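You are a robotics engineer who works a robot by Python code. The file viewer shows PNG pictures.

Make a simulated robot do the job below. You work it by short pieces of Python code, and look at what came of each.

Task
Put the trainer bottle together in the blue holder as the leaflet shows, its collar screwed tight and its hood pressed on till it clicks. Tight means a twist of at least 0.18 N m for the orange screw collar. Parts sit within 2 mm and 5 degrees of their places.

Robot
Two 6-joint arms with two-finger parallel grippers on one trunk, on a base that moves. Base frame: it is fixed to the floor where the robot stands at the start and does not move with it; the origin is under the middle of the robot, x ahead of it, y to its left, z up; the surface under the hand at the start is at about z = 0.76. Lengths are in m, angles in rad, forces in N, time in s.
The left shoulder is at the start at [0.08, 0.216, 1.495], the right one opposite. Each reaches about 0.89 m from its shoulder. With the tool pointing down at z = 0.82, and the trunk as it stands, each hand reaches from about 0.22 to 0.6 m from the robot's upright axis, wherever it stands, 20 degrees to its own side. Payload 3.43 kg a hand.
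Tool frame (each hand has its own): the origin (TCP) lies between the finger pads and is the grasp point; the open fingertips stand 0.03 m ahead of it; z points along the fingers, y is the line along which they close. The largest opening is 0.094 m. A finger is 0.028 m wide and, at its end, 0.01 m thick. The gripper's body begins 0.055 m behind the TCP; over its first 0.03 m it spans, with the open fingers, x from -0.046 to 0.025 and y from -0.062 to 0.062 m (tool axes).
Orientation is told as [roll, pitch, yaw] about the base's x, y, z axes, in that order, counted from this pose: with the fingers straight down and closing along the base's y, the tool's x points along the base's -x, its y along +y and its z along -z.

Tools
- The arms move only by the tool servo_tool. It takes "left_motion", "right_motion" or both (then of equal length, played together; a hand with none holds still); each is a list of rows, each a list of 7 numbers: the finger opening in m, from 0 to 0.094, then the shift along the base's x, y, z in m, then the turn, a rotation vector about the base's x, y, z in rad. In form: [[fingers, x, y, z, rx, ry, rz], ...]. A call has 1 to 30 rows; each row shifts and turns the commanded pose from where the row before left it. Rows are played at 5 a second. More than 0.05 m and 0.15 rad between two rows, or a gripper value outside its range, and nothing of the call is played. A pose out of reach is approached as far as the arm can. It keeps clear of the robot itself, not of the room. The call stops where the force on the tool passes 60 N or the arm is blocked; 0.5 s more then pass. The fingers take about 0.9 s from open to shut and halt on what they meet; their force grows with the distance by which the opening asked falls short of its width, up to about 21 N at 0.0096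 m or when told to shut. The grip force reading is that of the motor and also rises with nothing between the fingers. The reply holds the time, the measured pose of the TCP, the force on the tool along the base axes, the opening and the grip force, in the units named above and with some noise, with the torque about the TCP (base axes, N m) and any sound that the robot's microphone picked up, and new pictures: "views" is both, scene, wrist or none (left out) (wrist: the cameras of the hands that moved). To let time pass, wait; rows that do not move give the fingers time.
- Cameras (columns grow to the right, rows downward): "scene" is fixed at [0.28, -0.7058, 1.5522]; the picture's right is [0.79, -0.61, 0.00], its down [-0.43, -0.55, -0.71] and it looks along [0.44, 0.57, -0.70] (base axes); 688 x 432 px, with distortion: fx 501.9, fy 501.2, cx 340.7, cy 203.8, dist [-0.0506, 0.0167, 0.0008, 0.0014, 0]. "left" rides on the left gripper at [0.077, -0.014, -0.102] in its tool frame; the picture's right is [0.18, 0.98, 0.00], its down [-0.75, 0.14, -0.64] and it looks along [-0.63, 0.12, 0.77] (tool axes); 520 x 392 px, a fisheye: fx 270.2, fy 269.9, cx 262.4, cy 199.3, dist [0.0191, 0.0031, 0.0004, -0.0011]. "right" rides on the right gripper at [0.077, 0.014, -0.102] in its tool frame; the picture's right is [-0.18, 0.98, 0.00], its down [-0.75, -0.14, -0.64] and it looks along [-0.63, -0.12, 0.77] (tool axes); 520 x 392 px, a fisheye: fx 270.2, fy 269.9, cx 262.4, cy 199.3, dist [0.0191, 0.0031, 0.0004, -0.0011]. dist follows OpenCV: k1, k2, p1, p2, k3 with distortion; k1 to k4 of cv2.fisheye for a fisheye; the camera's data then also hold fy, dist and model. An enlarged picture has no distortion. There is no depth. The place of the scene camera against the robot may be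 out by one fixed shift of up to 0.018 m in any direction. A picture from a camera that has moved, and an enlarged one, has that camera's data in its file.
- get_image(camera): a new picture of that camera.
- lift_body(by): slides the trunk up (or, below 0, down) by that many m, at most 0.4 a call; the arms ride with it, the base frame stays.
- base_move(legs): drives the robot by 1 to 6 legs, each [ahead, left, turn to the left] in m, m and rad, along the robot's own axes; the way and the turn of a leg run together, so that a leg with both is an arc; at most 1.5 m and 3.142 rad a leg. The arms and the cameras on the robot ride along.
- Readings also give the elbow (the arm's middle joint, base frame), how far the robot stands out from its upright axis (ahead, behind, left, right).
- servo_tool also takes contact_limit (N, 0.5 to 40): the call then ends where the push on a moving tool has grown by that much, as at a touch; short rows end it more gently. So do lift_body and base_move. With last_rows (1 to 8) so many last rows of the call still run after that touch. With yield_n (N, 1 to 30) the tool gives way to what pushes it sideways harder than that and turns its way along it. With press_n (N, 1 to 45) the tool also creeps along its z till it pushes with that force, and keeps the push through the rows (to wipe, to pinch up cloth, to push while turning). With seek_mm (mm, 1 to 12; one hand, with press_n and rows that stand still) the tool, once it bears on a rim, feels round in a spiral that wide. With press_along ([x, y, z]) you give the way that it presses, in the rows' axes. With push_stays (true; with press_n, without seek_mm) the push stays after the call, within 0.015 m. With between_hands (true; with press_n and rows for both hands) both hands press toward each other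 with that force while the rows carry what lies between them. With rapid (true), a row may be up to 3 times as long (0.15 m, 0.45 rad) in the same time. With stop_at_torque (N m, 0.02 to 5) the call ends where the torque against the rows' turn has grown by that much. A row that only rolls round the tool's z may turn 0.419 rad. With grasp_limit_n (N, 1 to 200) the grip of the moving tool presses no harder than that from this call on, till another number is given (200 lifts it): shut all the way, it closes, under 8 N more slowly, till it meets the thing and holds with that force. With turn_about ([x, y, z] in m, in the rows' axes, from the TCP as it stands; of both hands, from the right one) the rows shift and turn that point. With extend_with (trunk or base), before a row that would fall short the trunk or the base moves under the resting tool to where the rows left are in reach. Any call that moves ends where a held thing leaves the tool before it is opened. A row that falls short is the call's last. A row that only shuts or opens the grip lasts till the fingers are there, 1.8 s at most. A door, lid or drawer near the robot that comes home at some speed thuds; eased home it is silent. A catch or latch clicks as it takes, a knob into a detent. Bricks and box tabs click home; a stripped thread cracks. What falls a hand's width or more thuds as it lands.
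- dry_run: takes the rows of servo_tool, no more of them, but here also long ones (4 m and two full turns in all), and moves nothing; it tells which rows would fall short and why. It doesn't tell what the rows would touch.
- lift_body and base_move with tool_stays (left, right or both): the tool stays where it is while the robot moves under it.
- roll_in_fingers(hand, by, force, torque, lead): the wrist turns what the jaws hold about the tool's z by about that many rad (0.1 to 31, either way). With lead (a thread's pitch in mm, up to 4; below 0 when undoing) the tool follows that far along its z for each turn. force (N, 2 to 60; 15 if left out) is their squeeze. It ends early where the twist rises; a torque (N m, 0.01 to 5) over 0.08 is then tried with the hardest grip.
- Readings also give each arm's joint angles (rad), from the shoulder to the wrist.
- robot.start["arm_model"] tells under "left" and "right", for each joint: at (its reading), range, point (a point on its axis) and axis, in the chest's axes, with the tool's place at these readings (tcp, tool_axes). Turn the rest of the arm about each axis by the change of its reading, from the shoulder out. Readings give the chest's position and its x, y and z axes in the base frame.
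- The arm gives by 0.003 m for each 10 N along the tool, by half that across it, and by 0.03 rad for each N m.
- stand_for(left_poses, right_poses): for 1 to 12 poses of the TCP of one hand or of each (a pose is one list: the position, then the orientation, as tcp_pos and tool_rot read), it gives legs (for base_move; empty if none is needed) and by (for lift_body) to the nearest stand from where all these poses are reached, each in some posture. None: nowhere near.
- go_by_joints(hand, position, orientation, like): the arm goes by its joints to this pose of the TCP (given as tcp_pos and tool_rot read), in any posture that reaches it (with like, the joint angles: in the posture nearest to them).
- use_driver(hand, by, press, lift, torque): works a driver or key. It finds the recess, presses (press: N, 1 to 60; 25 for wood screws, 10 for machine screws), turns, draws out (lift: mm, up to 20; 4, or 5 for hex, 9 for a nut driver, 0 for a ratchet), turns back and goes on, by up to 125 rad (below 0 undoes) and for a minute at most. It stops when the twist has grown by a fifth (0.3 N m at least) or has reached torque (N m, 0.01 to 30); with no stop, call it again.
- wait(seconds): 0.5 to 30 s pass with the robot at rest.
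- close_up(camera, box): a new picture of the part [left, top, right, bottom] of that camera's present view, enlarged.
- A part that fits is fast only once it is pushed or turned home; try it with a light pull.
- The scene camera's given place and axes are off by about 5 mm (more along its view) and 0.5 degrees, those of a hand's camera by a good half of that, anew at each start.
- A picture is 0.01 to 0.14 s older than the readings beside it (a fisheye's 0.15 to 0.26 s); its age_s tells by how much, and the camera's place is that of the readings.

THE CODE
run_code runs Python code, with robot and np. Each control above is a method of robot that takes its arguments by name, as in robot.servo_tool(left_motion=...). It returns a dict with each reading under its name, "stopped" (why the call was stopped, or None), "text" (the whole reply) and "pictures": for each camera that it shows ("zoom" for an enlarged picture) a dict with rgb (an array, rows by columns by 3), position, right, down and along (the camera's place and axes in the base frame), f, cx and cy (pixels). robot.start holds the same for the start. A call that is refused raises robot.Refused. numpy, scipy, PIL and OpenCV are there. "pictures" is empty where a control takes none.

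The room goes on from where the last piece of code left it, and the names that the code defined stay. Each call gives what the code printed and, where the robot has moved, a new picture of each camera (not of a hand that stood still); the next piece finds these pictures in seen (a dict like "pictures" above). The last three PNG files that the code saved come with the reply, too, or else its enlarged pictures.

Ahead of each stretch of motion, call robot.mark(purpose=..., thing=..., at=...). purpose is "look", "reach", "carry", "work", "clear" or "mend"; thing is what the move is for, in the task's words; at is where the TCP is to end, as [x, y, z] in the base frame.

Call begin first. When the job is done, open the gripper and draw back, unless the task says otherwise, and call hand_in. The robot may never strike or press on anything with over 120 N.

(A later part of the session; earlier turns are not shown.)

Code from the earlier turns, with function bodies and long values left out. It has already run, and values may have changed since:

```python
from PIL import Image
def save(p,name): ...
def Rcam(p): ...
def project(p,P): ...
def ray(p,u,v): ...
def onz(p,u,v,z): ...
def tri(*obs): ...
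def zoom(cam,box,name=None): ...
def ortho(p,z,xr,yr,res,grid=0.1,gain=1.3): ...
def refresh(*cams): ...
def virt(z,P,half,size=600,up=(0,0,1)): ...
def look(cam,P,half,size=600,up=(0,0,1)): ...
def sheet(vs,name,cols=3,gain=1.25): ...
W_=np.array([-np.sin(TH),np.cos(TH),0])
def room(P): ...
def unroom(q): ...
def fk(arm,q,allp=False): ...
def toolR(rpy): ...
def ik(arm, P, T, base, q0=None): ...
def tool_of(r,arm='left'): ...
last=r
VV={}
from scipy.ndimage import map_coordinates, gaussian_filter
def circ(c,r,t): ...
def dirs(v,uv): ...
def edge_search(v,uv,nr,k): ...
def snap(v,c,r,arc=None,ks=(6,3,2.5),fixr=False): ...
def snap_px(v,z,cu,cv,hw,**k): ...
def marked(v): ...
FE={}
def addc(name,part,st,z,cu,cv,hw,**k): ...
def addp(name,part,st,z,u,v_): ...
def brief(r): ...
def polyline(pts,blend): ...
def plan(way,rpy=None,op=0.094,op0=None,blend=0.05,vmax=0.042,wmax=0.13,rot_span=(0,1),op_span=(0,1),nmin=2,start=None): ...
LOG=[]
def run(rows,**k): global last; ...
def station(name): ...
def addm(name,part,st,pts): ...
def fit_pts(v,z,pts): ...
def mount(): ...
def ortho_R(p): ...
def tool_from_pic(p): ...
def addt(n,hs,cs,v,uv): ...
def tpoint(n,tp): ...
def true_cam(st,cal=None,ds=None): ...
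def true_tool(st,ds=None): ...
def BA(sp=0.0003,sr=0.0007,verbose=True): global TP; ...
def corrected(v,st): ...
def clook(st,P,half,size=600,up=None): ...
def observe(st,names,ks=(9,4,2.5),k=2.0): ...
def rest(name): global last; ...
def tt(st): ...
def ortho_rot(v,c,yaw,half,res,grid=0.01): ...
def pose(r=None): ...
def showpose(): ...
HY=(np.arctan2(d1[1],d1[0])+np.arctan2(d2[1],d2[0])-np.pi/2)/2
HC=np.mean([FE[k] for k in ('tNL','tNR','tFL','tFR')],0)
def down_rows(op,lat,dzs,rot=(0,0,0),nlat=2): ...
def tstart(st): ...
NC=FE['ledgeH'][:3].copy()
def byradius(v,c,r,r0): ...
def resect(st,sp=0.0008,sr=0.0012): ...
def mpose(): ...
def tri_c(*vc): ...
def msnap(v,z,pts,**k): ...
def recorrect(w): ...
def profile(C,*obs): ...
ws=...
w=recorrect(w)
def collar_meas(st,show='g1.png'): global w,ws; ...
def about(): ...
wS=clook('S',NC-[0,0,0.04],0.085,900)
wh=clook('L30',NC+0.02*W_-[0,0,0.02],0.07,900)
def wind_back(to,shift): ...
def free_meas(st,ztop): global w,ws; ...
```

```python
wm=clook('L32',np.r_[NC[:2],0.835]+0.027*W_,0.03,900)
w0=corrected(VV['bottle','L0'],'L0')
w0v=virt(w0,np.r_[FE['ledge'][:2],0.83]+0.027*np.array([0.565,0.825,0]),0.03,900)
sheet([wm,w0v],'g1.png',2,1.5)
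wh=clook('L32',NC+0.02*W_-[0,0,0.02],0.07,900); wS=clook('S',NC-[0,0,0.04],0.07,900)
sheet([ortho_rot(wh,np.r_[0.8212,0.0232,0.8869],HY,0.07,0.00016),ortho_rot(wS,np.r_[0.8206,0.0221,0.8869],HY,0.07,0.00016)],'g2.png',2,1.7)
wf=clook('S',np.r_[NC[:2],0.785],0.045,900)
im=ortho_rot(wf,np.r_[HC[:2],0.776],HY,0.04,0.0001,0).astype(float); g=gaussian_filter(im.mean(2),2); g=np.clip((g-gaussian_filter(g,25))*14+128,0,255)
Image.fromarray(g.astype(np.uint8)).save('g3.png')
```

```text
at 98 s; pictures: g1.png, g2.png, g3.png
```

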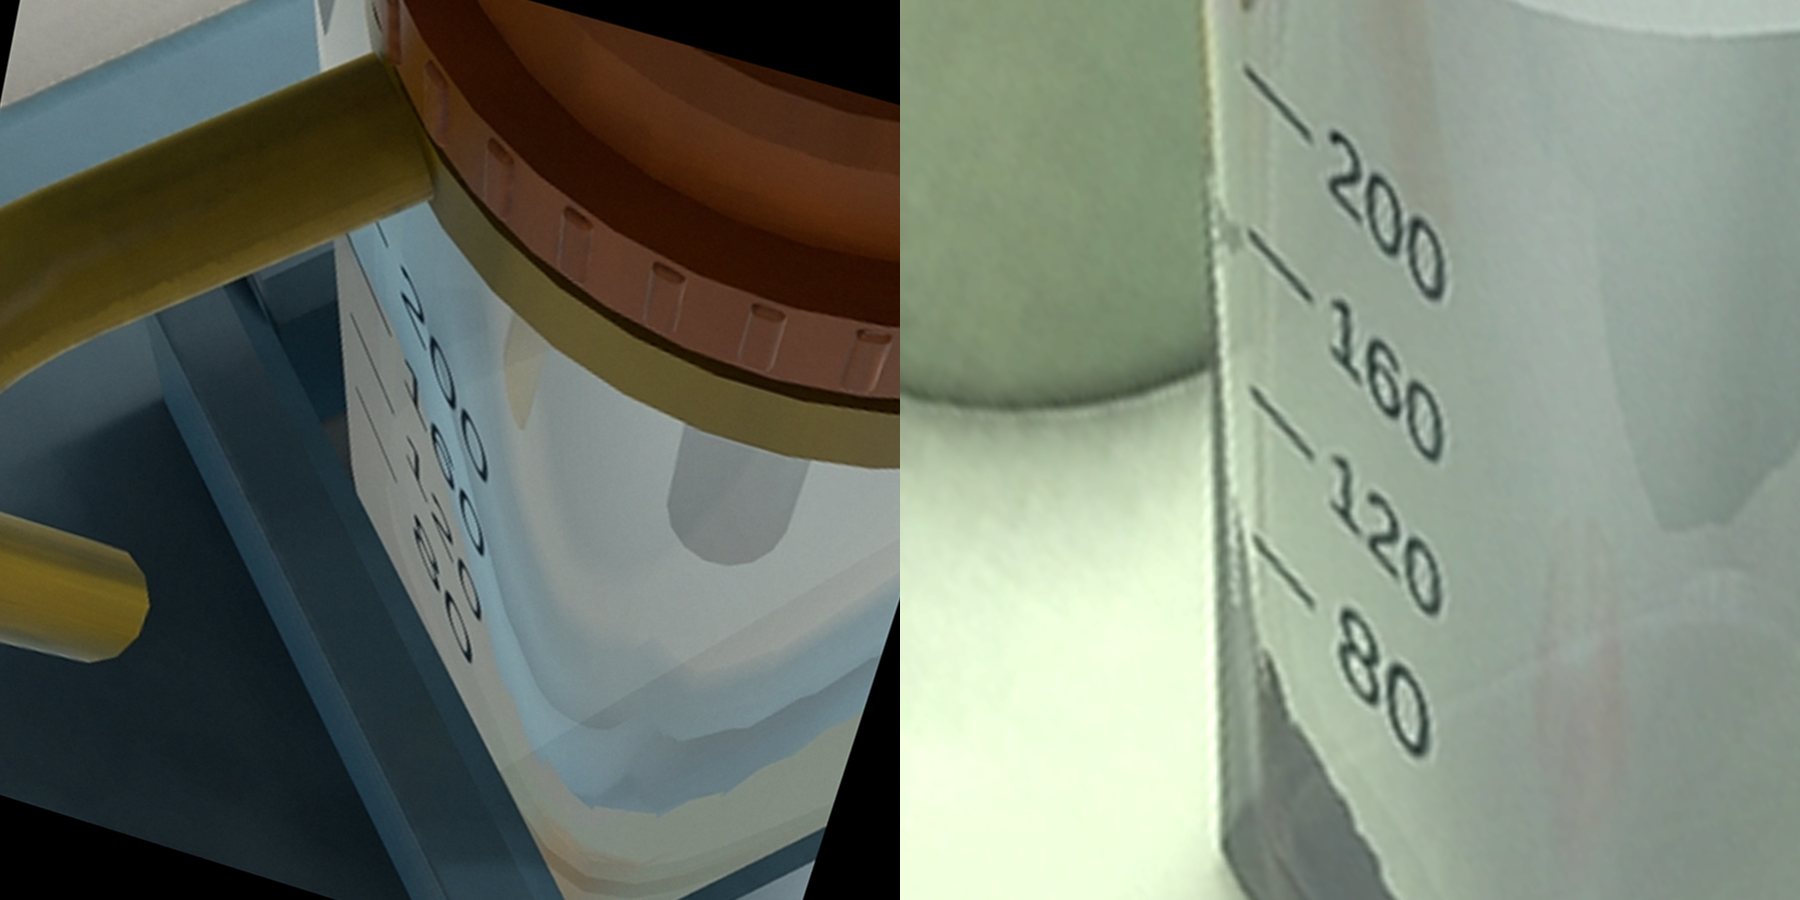

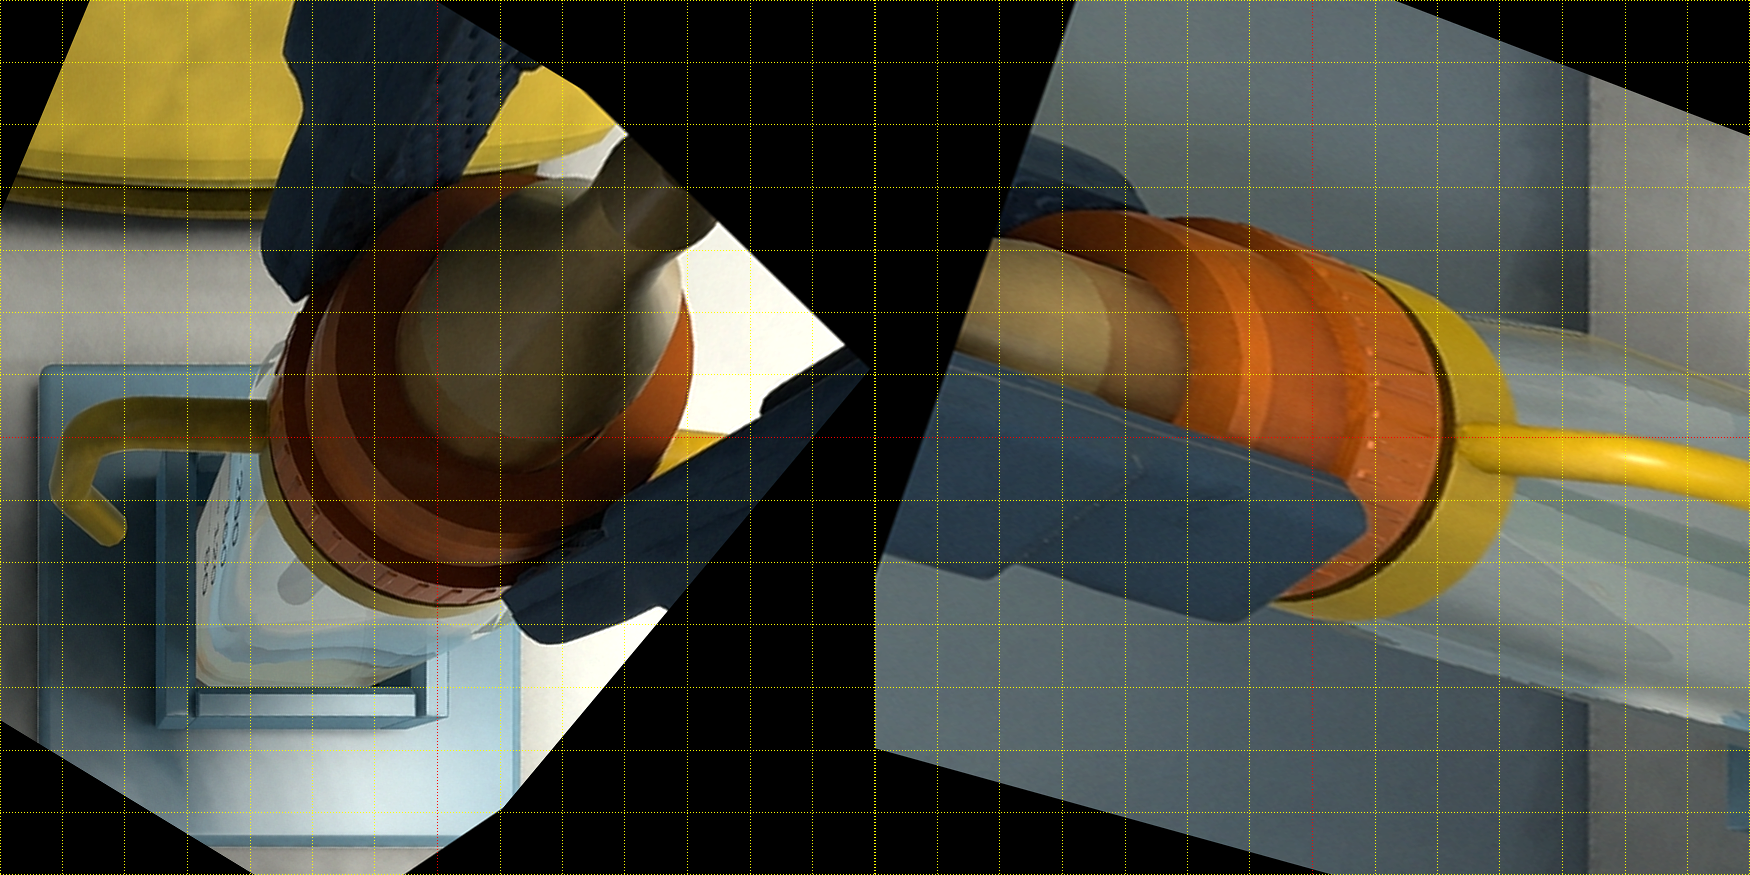

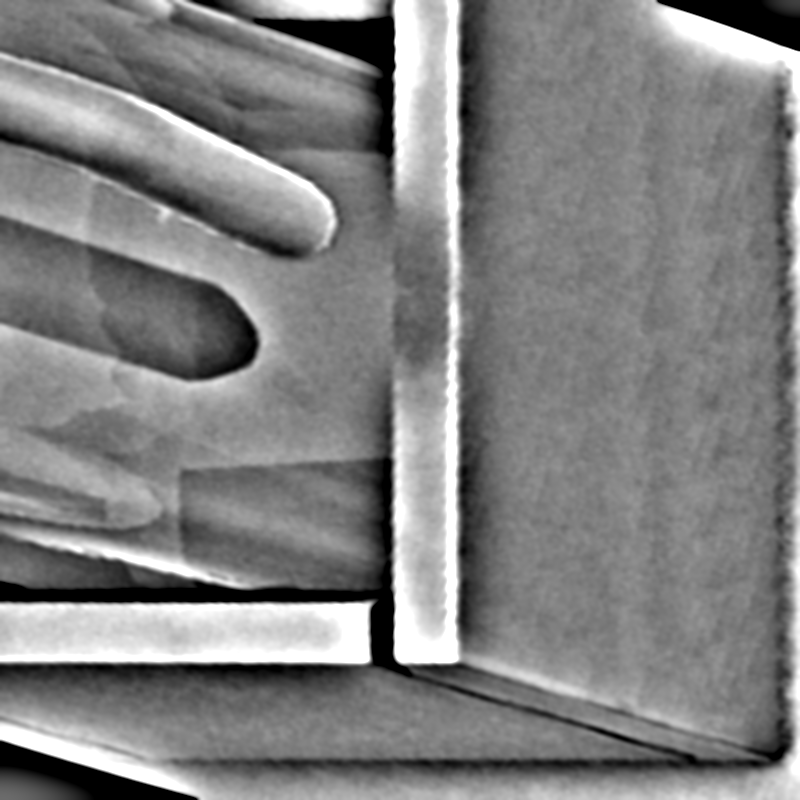

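```python
def line_yaw(v,a,b,z=0.83):
    d=onz(v,*a,z)-onz(v,*b,z); return np.degrees(np.arctan2(d[1],d[0]))
print('L0 (bottle at -34.6):',[round(line_yaw(w0v,a,b),2) for a,b in (((345,68),(527,263)),((349,230),(525,424)),((351,388),(523,578)),((354,535),(510,720)))])
print('now vs holder:',[round(line_yaw(wm,a,b)-np.degrees(HY),2) for a,b in (((346,234),(470,524)),((351,312),(469,592)),((356,383),(459,632)))])
print('holder edge',line_yaw(wm,(152,318),(440,898))-np.degrees(HY))
```

```text
L0 (bottle at -34.6): [np.float64(-34.98), np.float64(-35.12), np.float64(-34.61), np.float64(-35.9)]
now vs holder: [np.float64(-4.39), np.float64(-4.53), np.float64(-4.75)]
holder edge -0.16925877717842752
at 98 s; pictures: none, as the robot has not moved
```

```python
robot.mark(purpose='work',thing='orange screw collar',at=[0.8213,0.0213,0.933])
wind_back(1.9,[0.0006,-0.0010,0.0016])
rest('L33'); showpose(); e=free_meas('L33',0.9130)
```

```text
t: 101.1 | left_tcp_pos: [0.8212, 0.0216, 0.9346] | left_tool_rot: [0.007, -0.002, 1.901] | left_contact_force: [0.2, -0.1, -1.2] | left_moment: [-0.02, 0.02, 0.05] | left_opening: 0.063 | left_grasp_force: 0.1 | left_joint angles: [0.6, 0.414, 0.0, 1.155, 0.0, -1.574, 1.74] | left joints allow a turn about the tool's z of: [4.712, -1.222] | chest position: [0.168, -0.2182, 1.4949]
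t: 101.6 | left_tcp_pos: [0.8215, 0.023, 0.9352] | left_tool_rot: [0.007, -0.002, 1.903] | left_contact_force: [-0.6, -1.1, -0.9] | left_mean force: [0.16, 0.26, 0.23] | left_moment: [0.0, 0.02, 0.02] | left_opening: 0.063 | left_grasp_force: 0.1 | left_joint angles: [0.6, 0.414, 0.0, 1.157, 0.0, -1.576, 1.74] | chest position: [0.168, -0.2182, 1.4949]
L33 cam in tool [ 0.0776 -0.0136 -0.1022] [ 0.5785  0.4822 -1.3267]
pose [0.8211 0.0223 0.9354] [ 0.0061 -0.0022  1.9015]
ring S [0.8215 0.0218 0.8909] 0.02801 58
collar top [0.8206 0.0223 0.913 ] 90 in tool [-0.0002  0.0003  0.0224]
at 102 s; pictures: scene, left, g1.png
```

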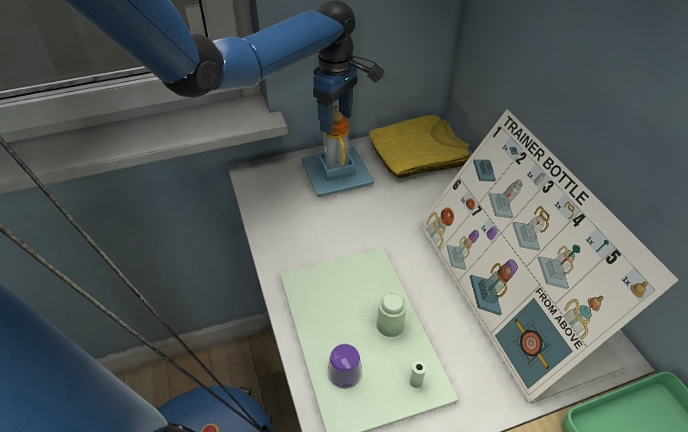

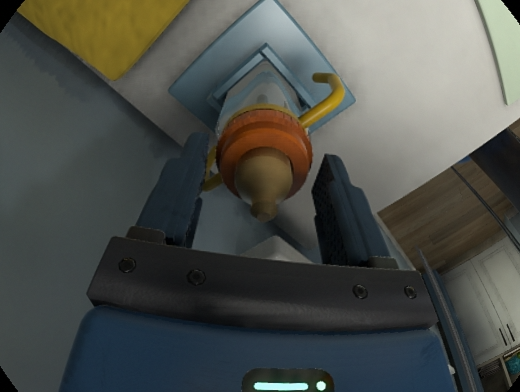

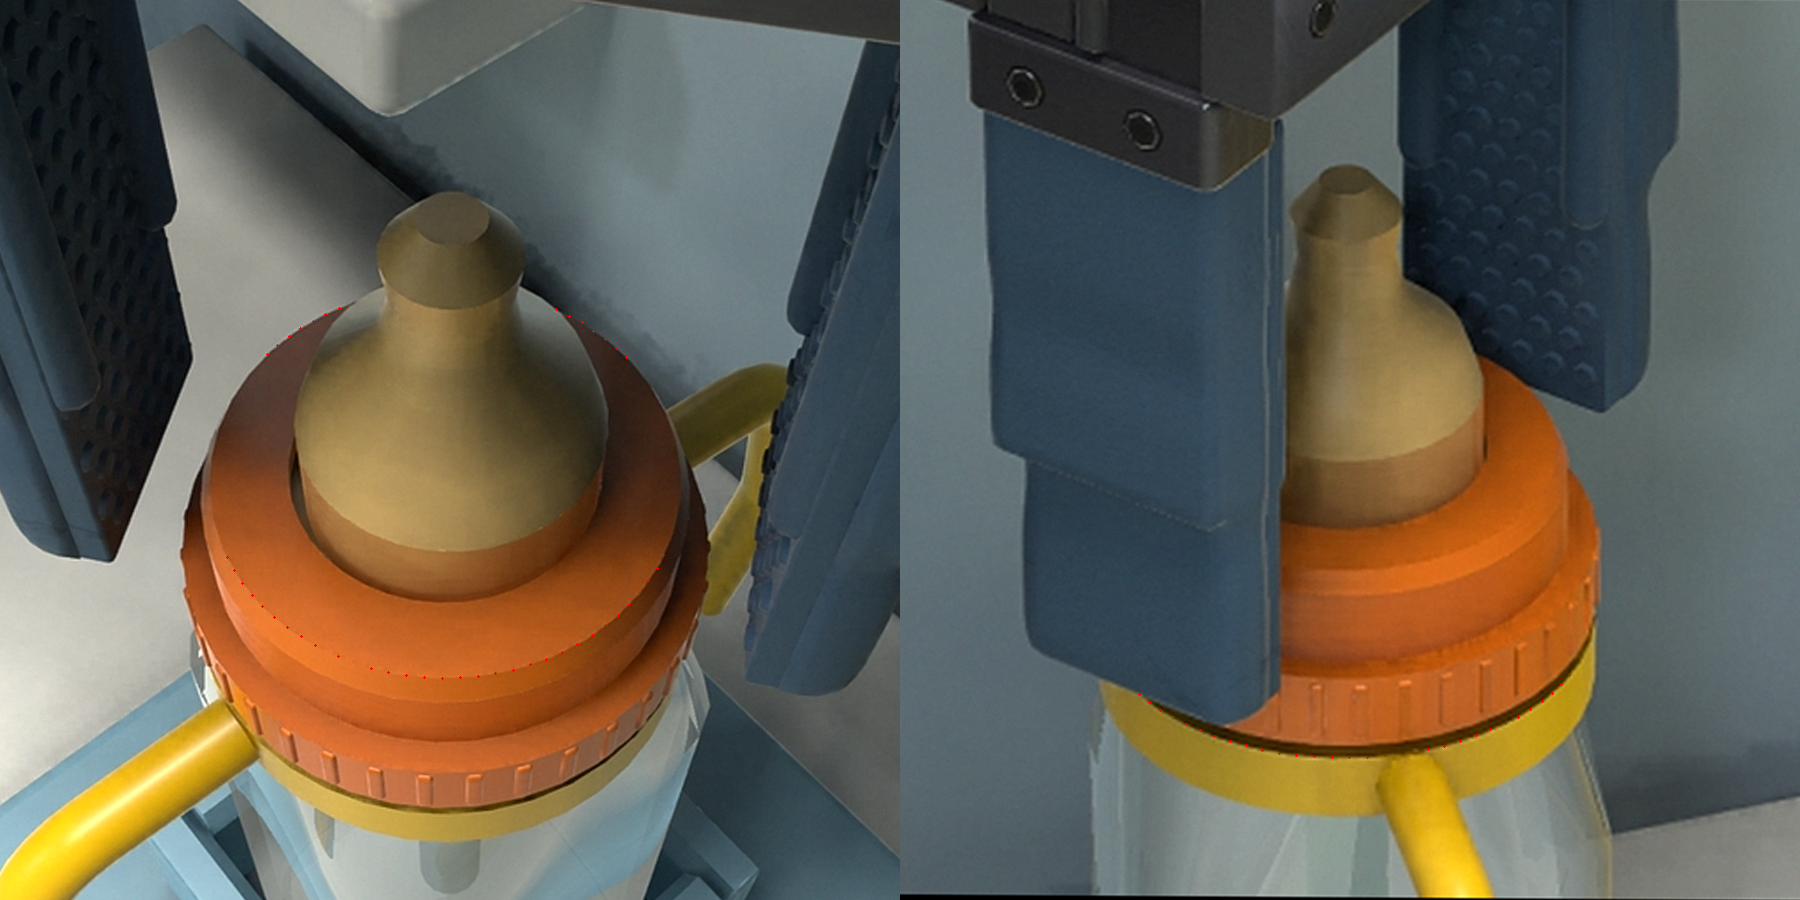

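```python
col_t=np.array([-0.0002,0,0.021])
run([[0.06,0,-0.0003,-0.0013,0,0,0],[0,0,0,0,0,0,0]],grasp_limit_n=10)
if 0.047<last['left_opening']<0.052:
    rows=[[0,0,0,0,0,0,-a] for a in [0.06]+[0.11]*5+[0.08]+[0.05]*23]
    run(rows,press_n=3,stop_at_torque=0.1)
    rest('L34'); showpose(); collar_meas('L34')
```

```text
t: 103.0 | left_tcp_pos: [0.8211, 0.0223, 0.9334] | left_tool_rot: [0.004, 0.003, 1.904] | left_contact_force: [0.0, 0.7, 1.9] | left_moment: [0.04, 0.04, -0.01] | left_opening: 0.0489 | left_grasp_force: 10.0 | left_joint angles: [0.602, 0.412, 0.0, 1.154, 0.003, -1.569, 1.74] | left joints allow a turn about the tool's z of: [4.712, -1.222] | chest position: [0.1678, -0.2182, 1.495]
t: 107.5 | left_tcp_pos: [0.8217, 0.0219, 0.9321] | left_tool_rot: [0.005, -0.002, 0.652] | left_contact_force: [0.1, 0.1, 1.5] | left_moment: [0.01, 0.0, -0.05] | left_opening: 0.0489 | left_grasp_force: 10.0 | left_joint angles: [0.599, 0.408, 0.0, 1.155, -0.005, -1.564, 0.494] | left joints allow a turn about the tool's z of: [3.491, -2.443] | chest position: [0.1679, -0.2182, 1.4949] | stopped in row 19 (left hand): the torque grew by the amount asked; the commanded pose is now the measured one
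t: 108.0 | left_tcp_pos: [0.8217, 0.0219, 0.9321] | left_tool_rot: [0.004, -0.001, 0.654] | left_contact_force: [0.5, 0.4, -0.1] | left_mean force: [0.3, 0.4, 0.88] | left_moment: [0.05, 0.03, -0.01] | left_opening: 0.0489 | left_grasp_force: 10.0 | left_joint angles: [0.599, 0.41, 0.0, 1.154, -0.005, -1.564, 0.494] | chest position: [0.1679, -0.2183, 1.4949]
L34 cam in tool [ 0.0764 -0.0142 -0.1015] [ 0.5811  0.482  -1.3266]
pose [0.8222 0.0226 0.9318] [ 0.005  -0.0026  0.6528]
ring S [0.8209 0.0217 0.8909] 0.02788 65
hole [0.8226 0.0232 0.9108] 0.0159 104 [-0.0007  0.0002  0.021 ]
tip (hand cam) [0.8222 0.0227 0.9481] 164
bottom S [0.8215 0.0225 0.8903] 0.028 77
at 108 s; pictures: scene, left, g1.png
```

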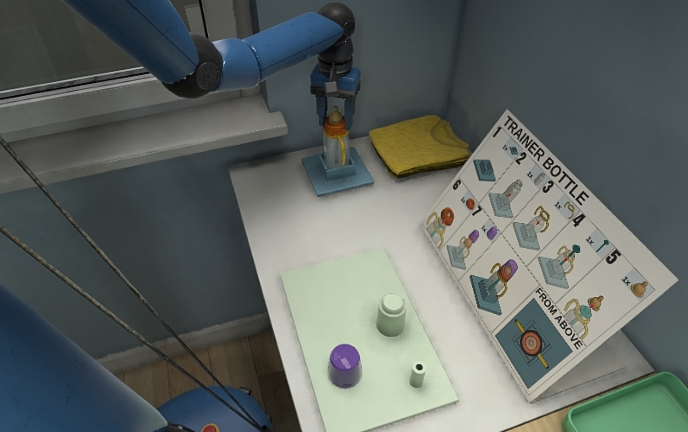

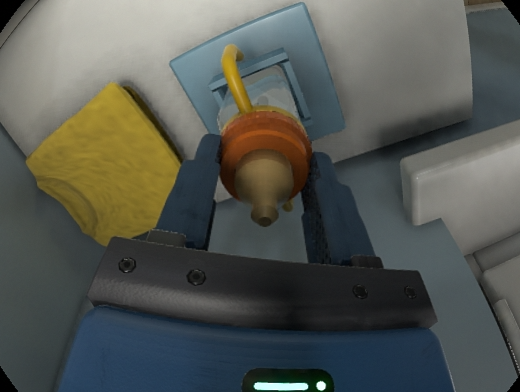

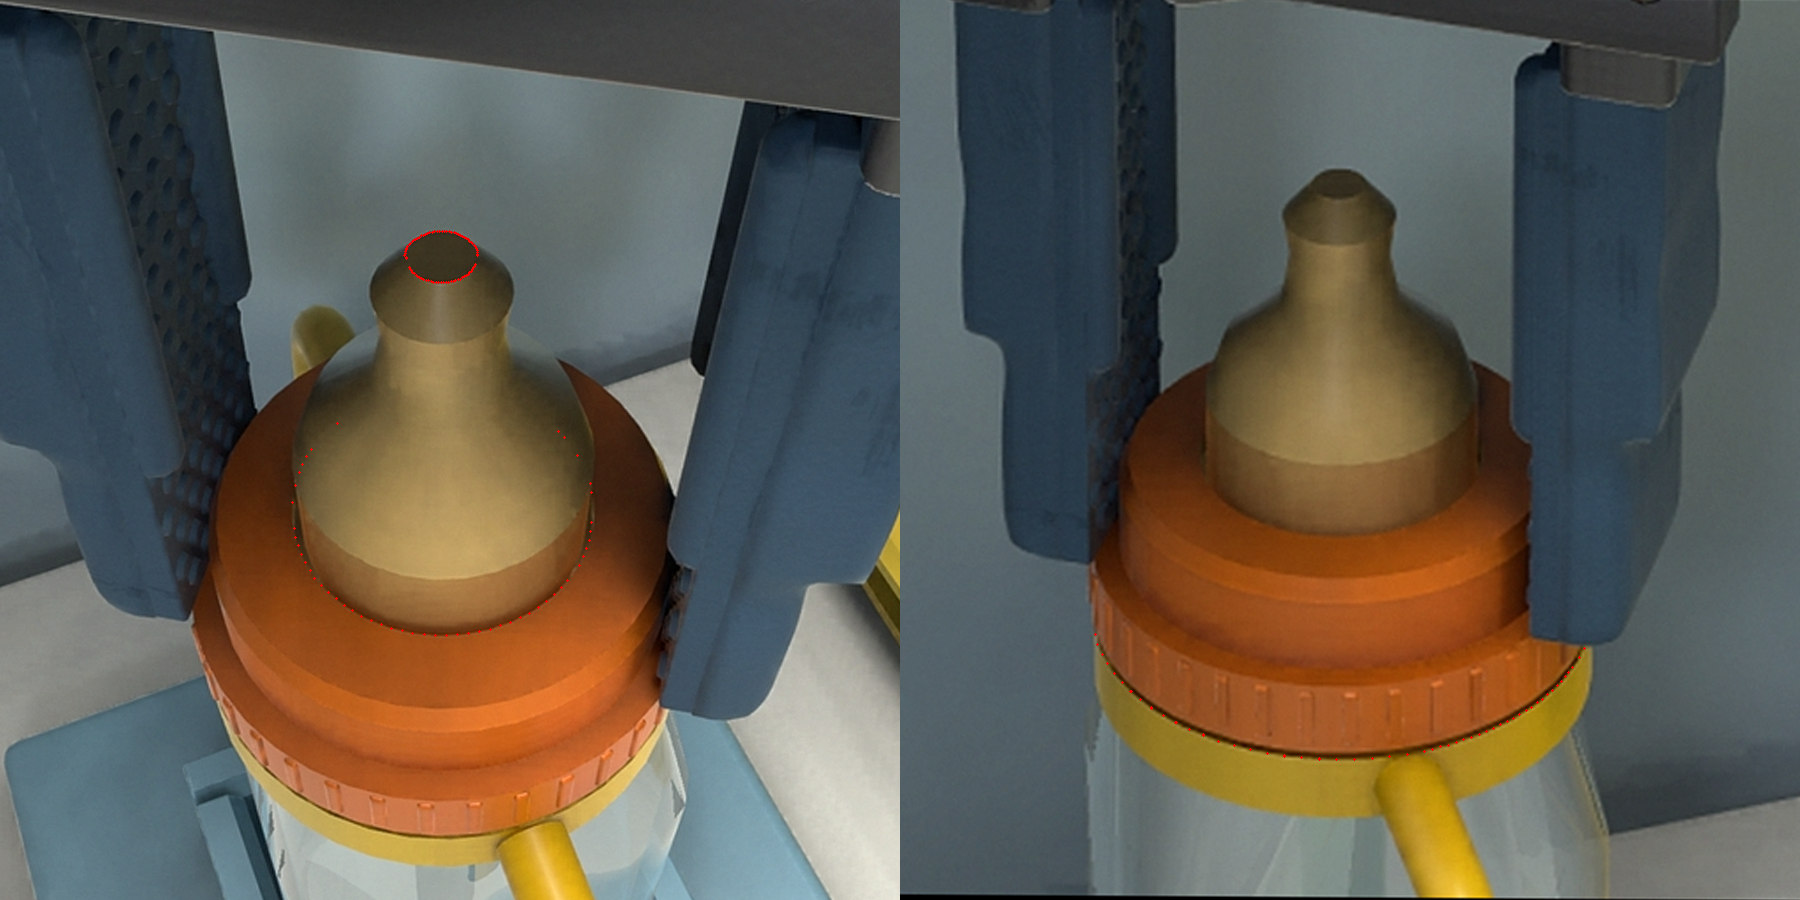

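```python
w34=w
run([[0,0,0,0,0,0,-0.02]]*4,press_n=3,stop_at_torque=0.27,grasp_limit_n=15)
rest('L35'); collar_meas('L35')
```

```text
t: 109.4 | left_tcp_pos: [0.8222, 0.0219, 0.9319] | left_tool_rot: [0.004, -0.003, 0.58] | left_contact_force: [-0.1, -0.8, 3.0] | left_moment: [0.0, -0.01, 0.13] | left_opening: 0.0487 | left_grasp_force: 12.1 | left_joint angles: [0.599, 0.412, 0.0, 1.148, -0.005, -1.562, 0.421] | left joints allow a turn about the tool's z of: [3.316, -2.443] | chest position: [0.1674, -0.2184, 1.495]
t: 109.9 | left_tcp_pos: [0.8227, 0.0228, 0.9321] | left_tool_rot: [0.006, -0.003, 0.576] | left_contact_force: [-0.1, 0.0, 3.1] | left_mean force: [-0.32, -0.09, 2.86] | left_moment: [-0.03, 0.02, 0.05] | left_opening: 0.0487 | left_grasp_force: 12.2 | left_joint angles: [0.597, 0.412, 0.0, 1.148, -0.005, -1.562, 0.417] | chest position: [0.1674, -0.2184, 1.495]
L35 cam in tool [ 0.0785 -0.0148 -0.1016] [ 0.5797  0.4777 -1.3264]
ring S [0.8215 0.0218 0.8909] 0.02802 66
hole [0.8217 0.0224 0.9106] 0.01574 95 [-0.0006  0.0001  0.021 ]
tip (hand cam) [0.8213 0.0219 0.9481] 165
bottom S [0.8222 0.0227 0.8901] 0.02809 77
at 110 s; pictures: scene, left, g1.png
```

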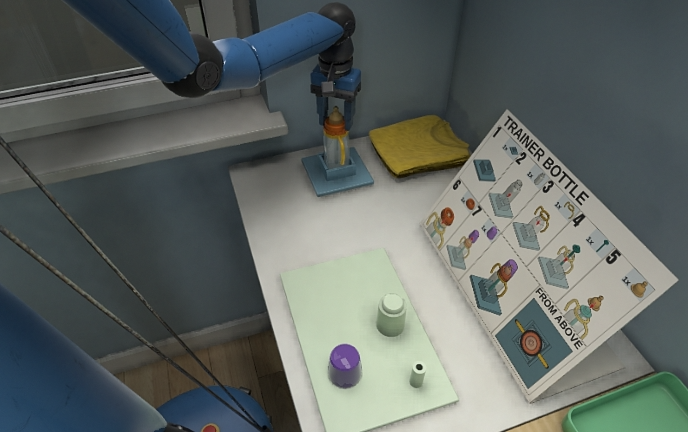

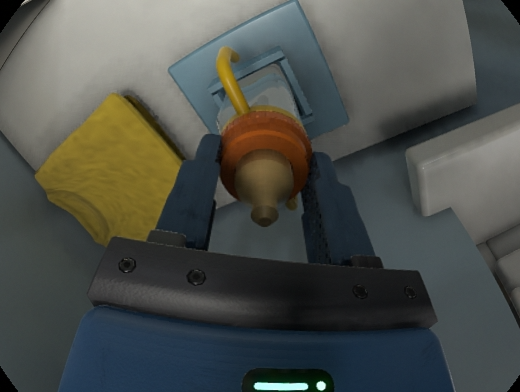

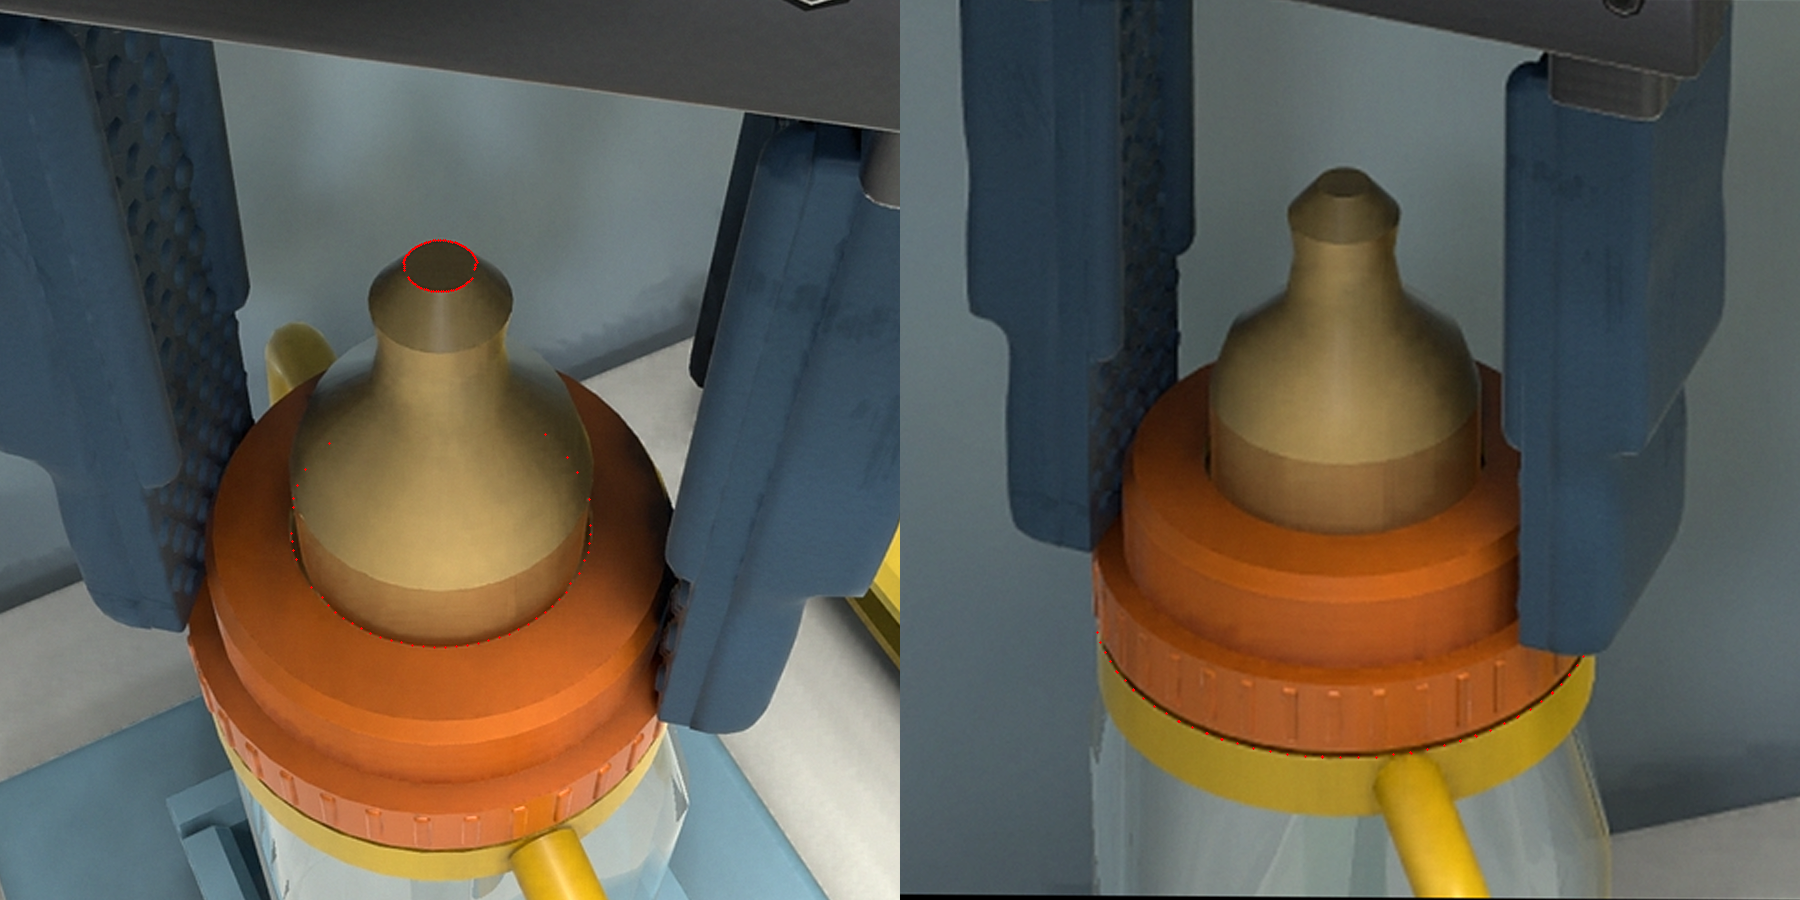

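```python
run([[0,0,0,0,0,0,-0.025]]*6,press_n=3,stop_at_torque=0.24)
rest('L36'); collar_meas('L36')
wS=clook('S',NC-[0,0,0.04],0.085,900)
for n in ('tNL','tNR','tFR','bNR'): print(n,project(wS,FE[n]))
sheet([wS],'g2.png',1,1.6)
```

```text
t: 111.8 | left_tcp_pos: [0.8225, 0.0227, 0.932] | left_tool_rot: [0.006, -0.005, 0.436] | left_contact_force: [0.5, 0.0, 3.0] | left_moment: [-0.02, 0.0, 0.19] | left_opening: 0.0487 | left_grasp_force: 12.4 | left_joint angles: [0.597, 0.41, 0.0, 1.152, -0.007, -1.559, 0.278] | left joints allow a turn about the tool's z of: [3.142, -2.618] | chest position: [0.1673, -0.2184, 1.495]
t: 112.3 | left_tcp_pos: [0.8225, 0.0227, 0.932] | left_tool_rot: [0.005, -0.005, 0.428] | left_contact_force: [0.3, -0.9, 3.0] | left_mean force: [0.07, -0.43, 3.13] | left_moment: [0.02, 0.0, 0.19] | left_opening: 0.0487 | left_grasp_force: 12.3 | left_joint angles: [0.599, 0.408, 0.0, 1.155, -0.007, -1.559, 0.272] | chest position: [0.1677, -0.2185, 1.4949]
L36 cam in tool [ 0.0794 -0.0142 -0.1018] [ 0.5795  0.4807 -1.3239]
ring S [0.8215 0.0218 0.8909] 0.02805 64
hole [0.8206 0.0224 0.9108] 0.01565 94 [-0.0005  0.0001  0.021 ]
tip (hand cam) [0.8204 0.0223 0.9481] 168
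bottom S [0.8221 0.0226 0.8903] 0.02811 71
tNL [218.5311 543.0708]
tNR [326.9887 768.1977]
tFR [684.5703 690.3269]
bNR [328.8859 884.7042]
at 112 s; pictures: scene, left, g1.png, g2.png
```

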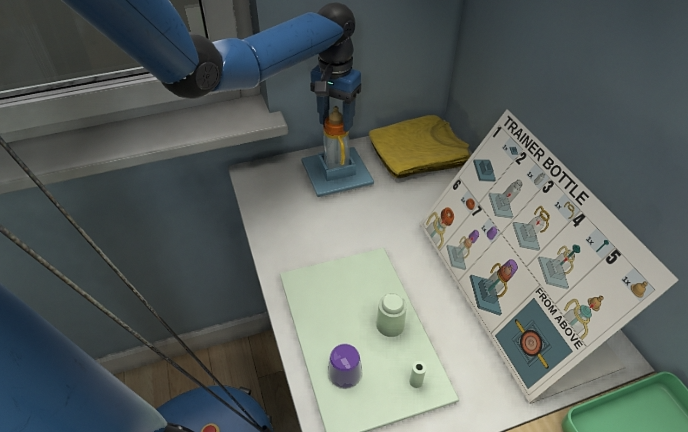

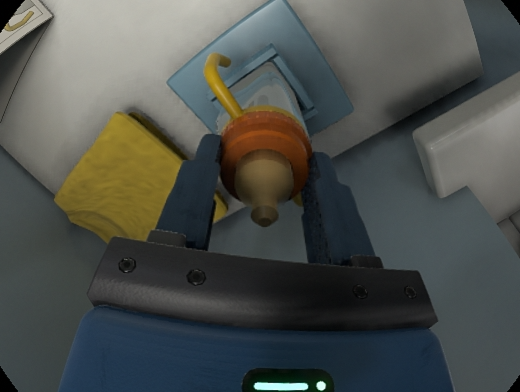

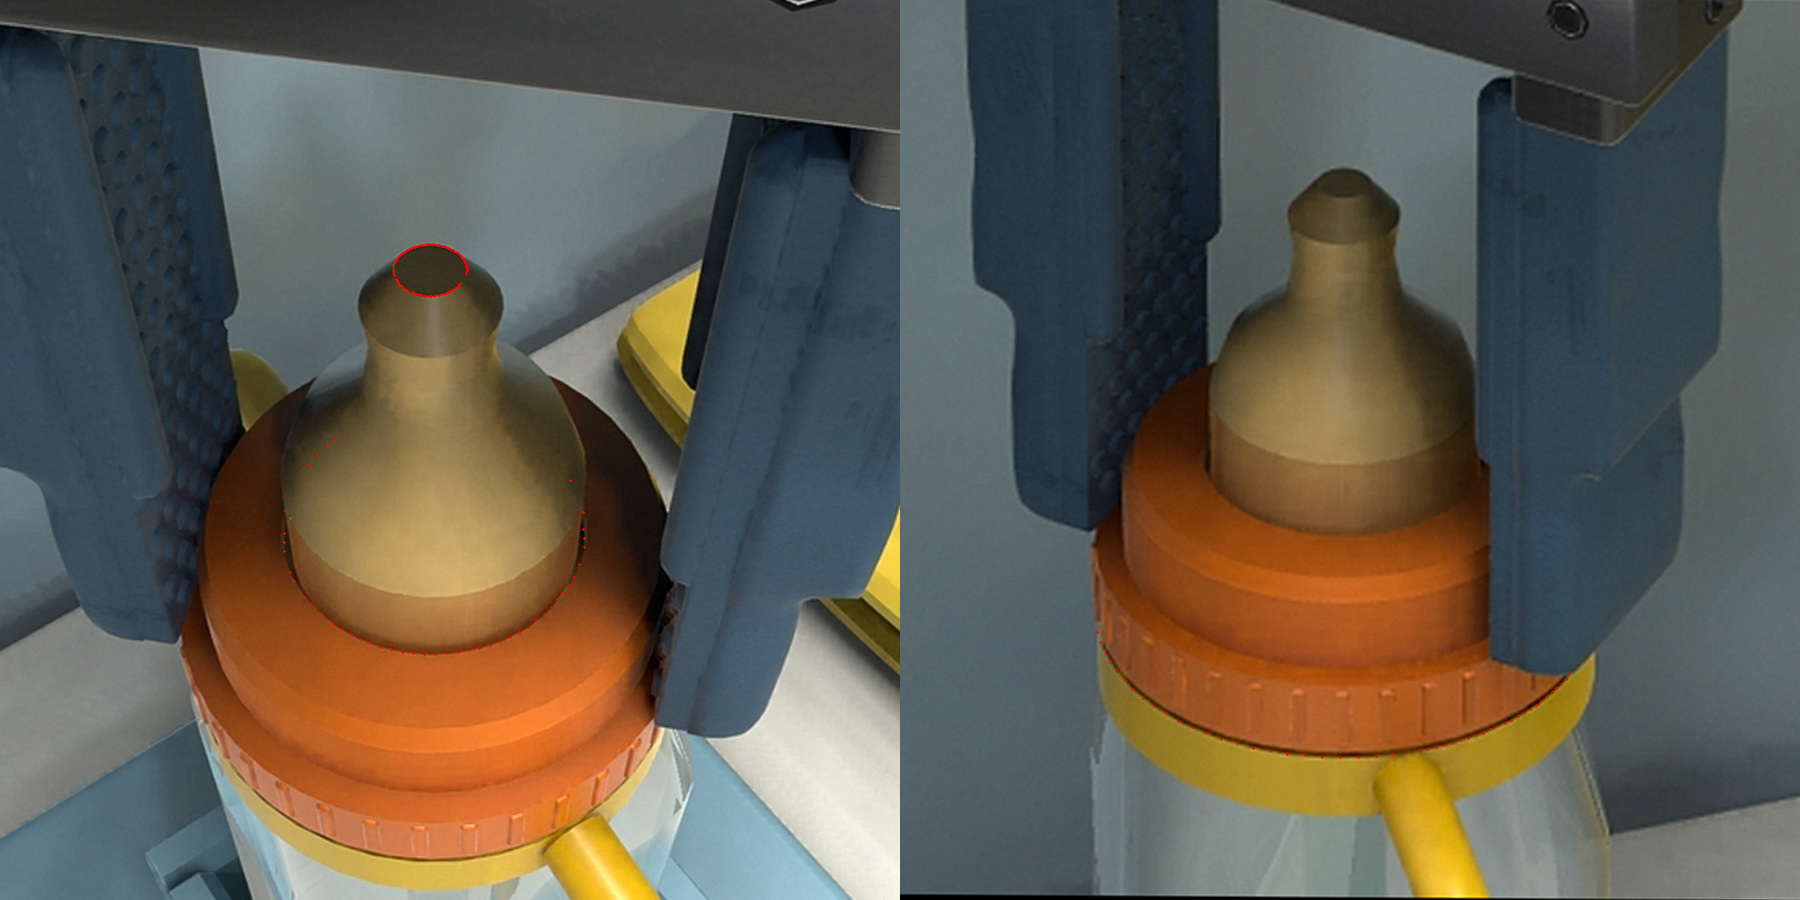

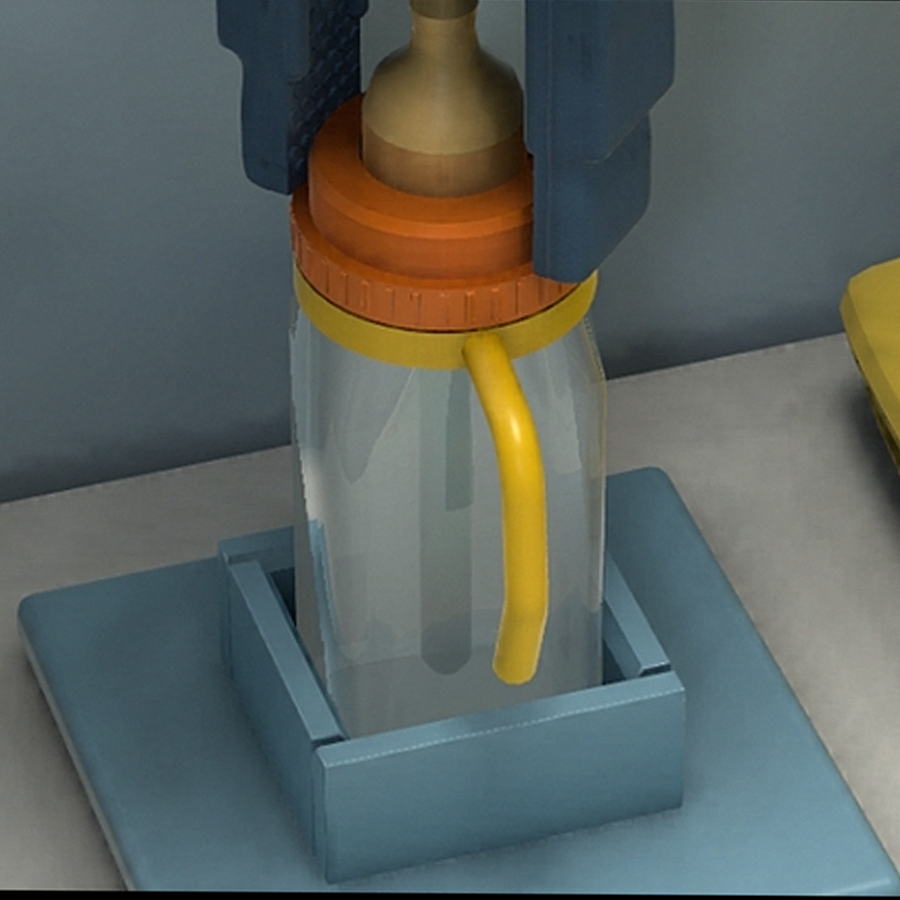

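```python
run([[0,0,0,0,0,0,-0.025]]*6,press_n=3,stop_at_torque=0.2)
rest('L37'); collar_meas('L37')
print('free-air Mz mean',np.mean([r['left_moment'][2] for r in LOG[:55]]),np.std([r['left_moment'][2] for r in LOG[:55]]))
```

```text
t: 115.0 | left_tcp_pos: [0.8231, 0.0229, 0.9319] | left_tool_rot: [0.002, -0.002, 0.283] | left_contact_force: [2.6, -0.1, 3.3] | left_moment: [-0.17, -0.12, 0.26] | left_opening: 0.0494 | left_grasp_force: 12.9 | left_joint angles: [0.6, 0.412, 0.0, 1.15, -0.002, -1.559, 0.124] | left joints allow a turn about the tool's z of: [2.967, -2.793] | chest position: [0.1677, -0.2186, 1.495]
t: 115.5 | left_tcp_pos: [0.8232, 0.0228, 0.9319] | left_tool_rot: [0.001, -0.002, 0.278] | left_contact_force: [2.5, -1.4, 3.2] | left_mean force: [1.6, -0.6, 3.44] | left_moment: [-0.17, -0.09, 0.15] | left_opening: 0.0494 | left_grasp_force: 12.6 | left_joint angles: [0.6, 0.412, 0.0, 1.15, -0.002, -1.559, 0.119] | chest position: [0.1678, -0.2185, 1.495]
L37 cam in tool [ 0.0783 -0.0145 -0.1017] [ 0.5811  0.4798 -1.3239]
ring S [0.8213 0.0217 0.8909] 0.02797 65
hole [0.822  0.0229 0.9106] 0.01595 103 [-0.0001  0.0002  0.021 ]
tip (hand cam) [0.8213 0.0226 0.9481] 166
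bottom S [0.822  0.0226 0.8901] 0.02806 75
free-air Mz mean 0.005090909090909091 0.02357754920355975
at 115 s; pictures: scene, left, g1.png
```

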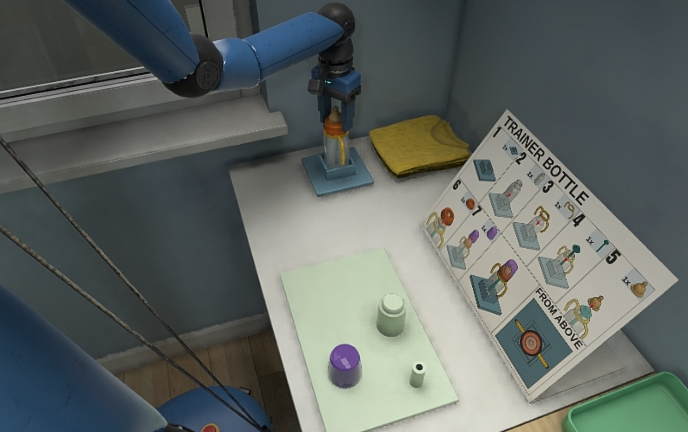

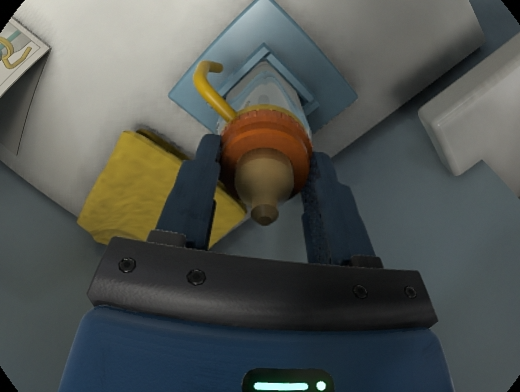

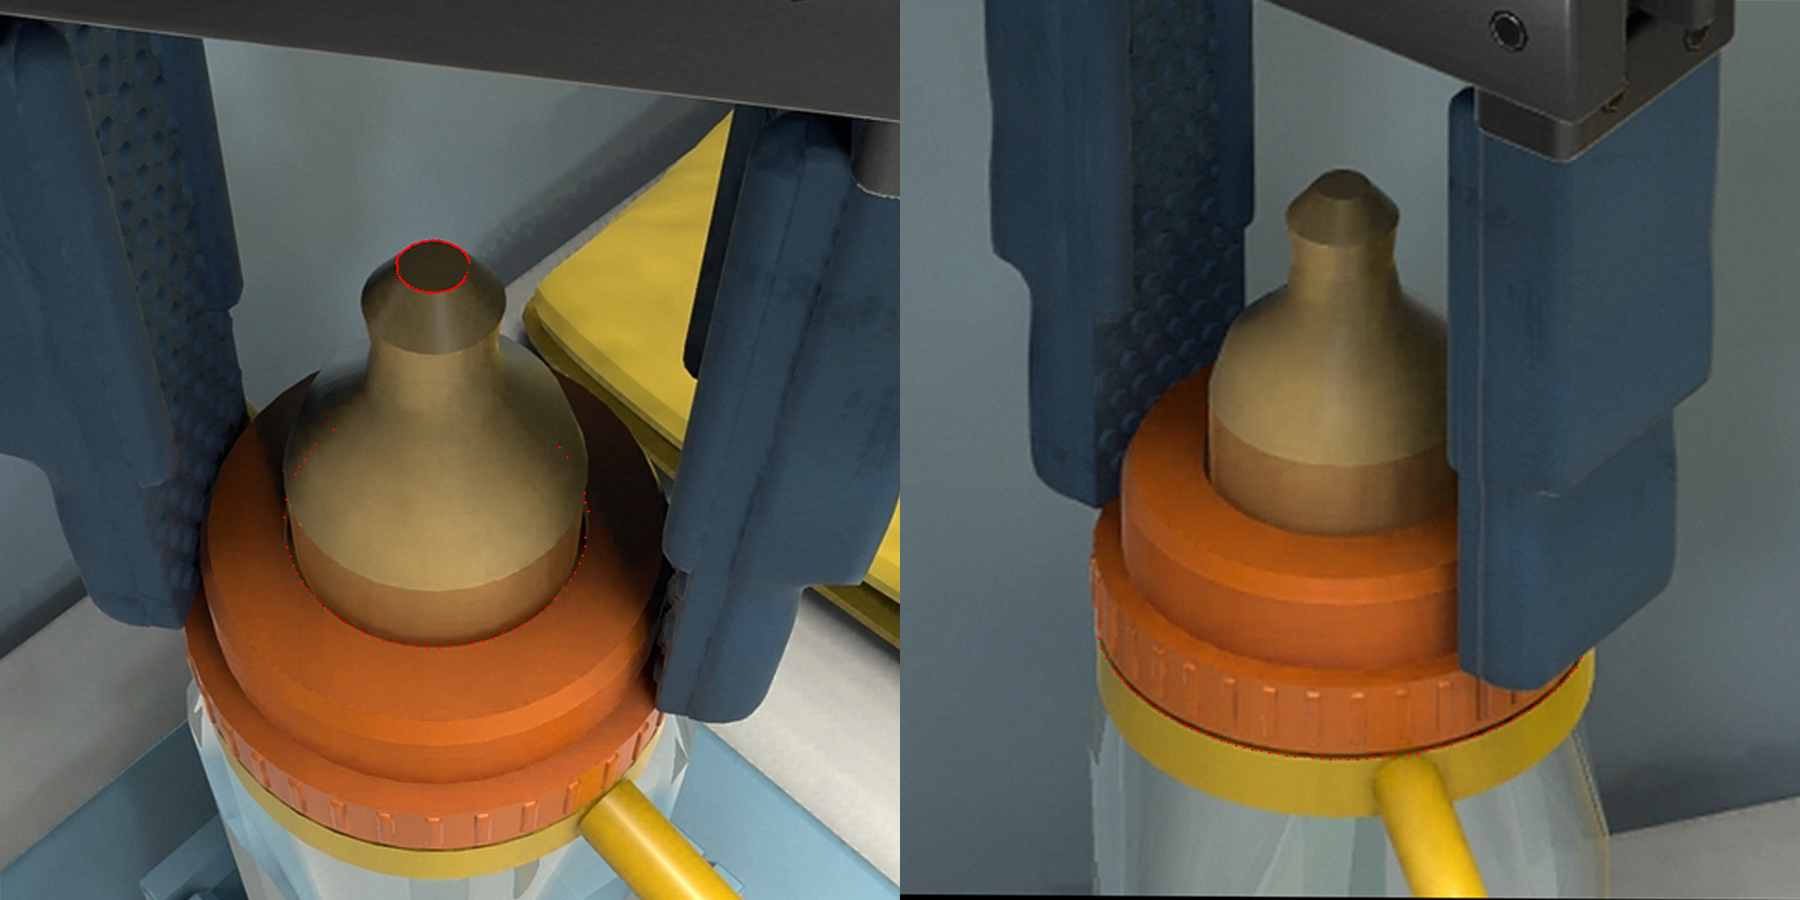

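```python
run([[0,0,0,0,0,0,0]]+[[0,0,0,0,0,0,-0.02]]*3,press_n=3,stop_at_torque=0.25,grasp_limit_n=200)
rest('L38'); collar_meas('L38')
def handle_view(st,name='g2.png'):
    wh=clook(st,NC-0.02*W_-[0,0,0.02],0.075,900); wS=clook('S',NC-[0,0,0.02],0.06,900)
    c3,r3,E=snap(wS,np.r_[FE['ringH'][:2],0.8909],0.028,arc=[(195,345)],ks=(8,3))
    P,T=true_tool(st); c=P+T@np.r_[col_t[:2],0.045]
    sheet([ortho_rot(wh,np.r_[c[:2],0.8869],HY,0.07,0.00016),ortho_rot(wS,np.r_[c3[:2],0.8869],HY,0.07,0.00016)],name,2,1.7)
handle_view('L38')
```

```text
t: 116.8 | left_tcp_pos: [0.8231, 0.0228, 0.9319] | left_tool_rot: [0.002, -0.006, 0.233] | left_contact_force: [3.4, 1.8, 2.9] | left_moment: [-0.18, -0.19, 0.42] | left_opening: 0.0487 | left_grasp_force: 20.3 | left_joint angles: [0.6, 0.408, 0.0, 1.155, -0.002, -1.557, 0.072] | left joints allow a turn about the tool's z of: [2.967, -2.967] | chest position: [0.1679, -0.2186, 1.4949]
t: 117.3 | left_tcp_pos: [0.8231, 0.0226, 0.9318] | left_tool_rot: [0.005, -0.006, 0.227] | left_contact_force: [2.5, 0.5, 3.3] | left_mean force: [2.5, 0.41, 3.01] | left_moment: [-0.16, -0.16, 0.25] | left_opening: 0.0487 | left_grasp_force: 20.7 | left_joint angles: [0.599, 0.408, 0.0, 1.155, -0.003, -1.557, 0.066] | chest position: [0.168, -0.2184, 1.495]
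L38 cam in tool [ 0.0789 -0.016  -0.102 ] [ 0.5789  0.4838 -1.3266]
ring S [0.8211 0.0215 0.8909] 0.02796 65
hole [0.8217 0.0206 0.9108] 0.01585 102 [0.0002 0.0001 0.021 ]
tip (hand cam) [0.8213 0.0203 0.9481] 167
bottom S [0.8216 0.0222 0.8903] 0.02803 78
at 117 s; pictures: scene, g1.png, g2.png
```

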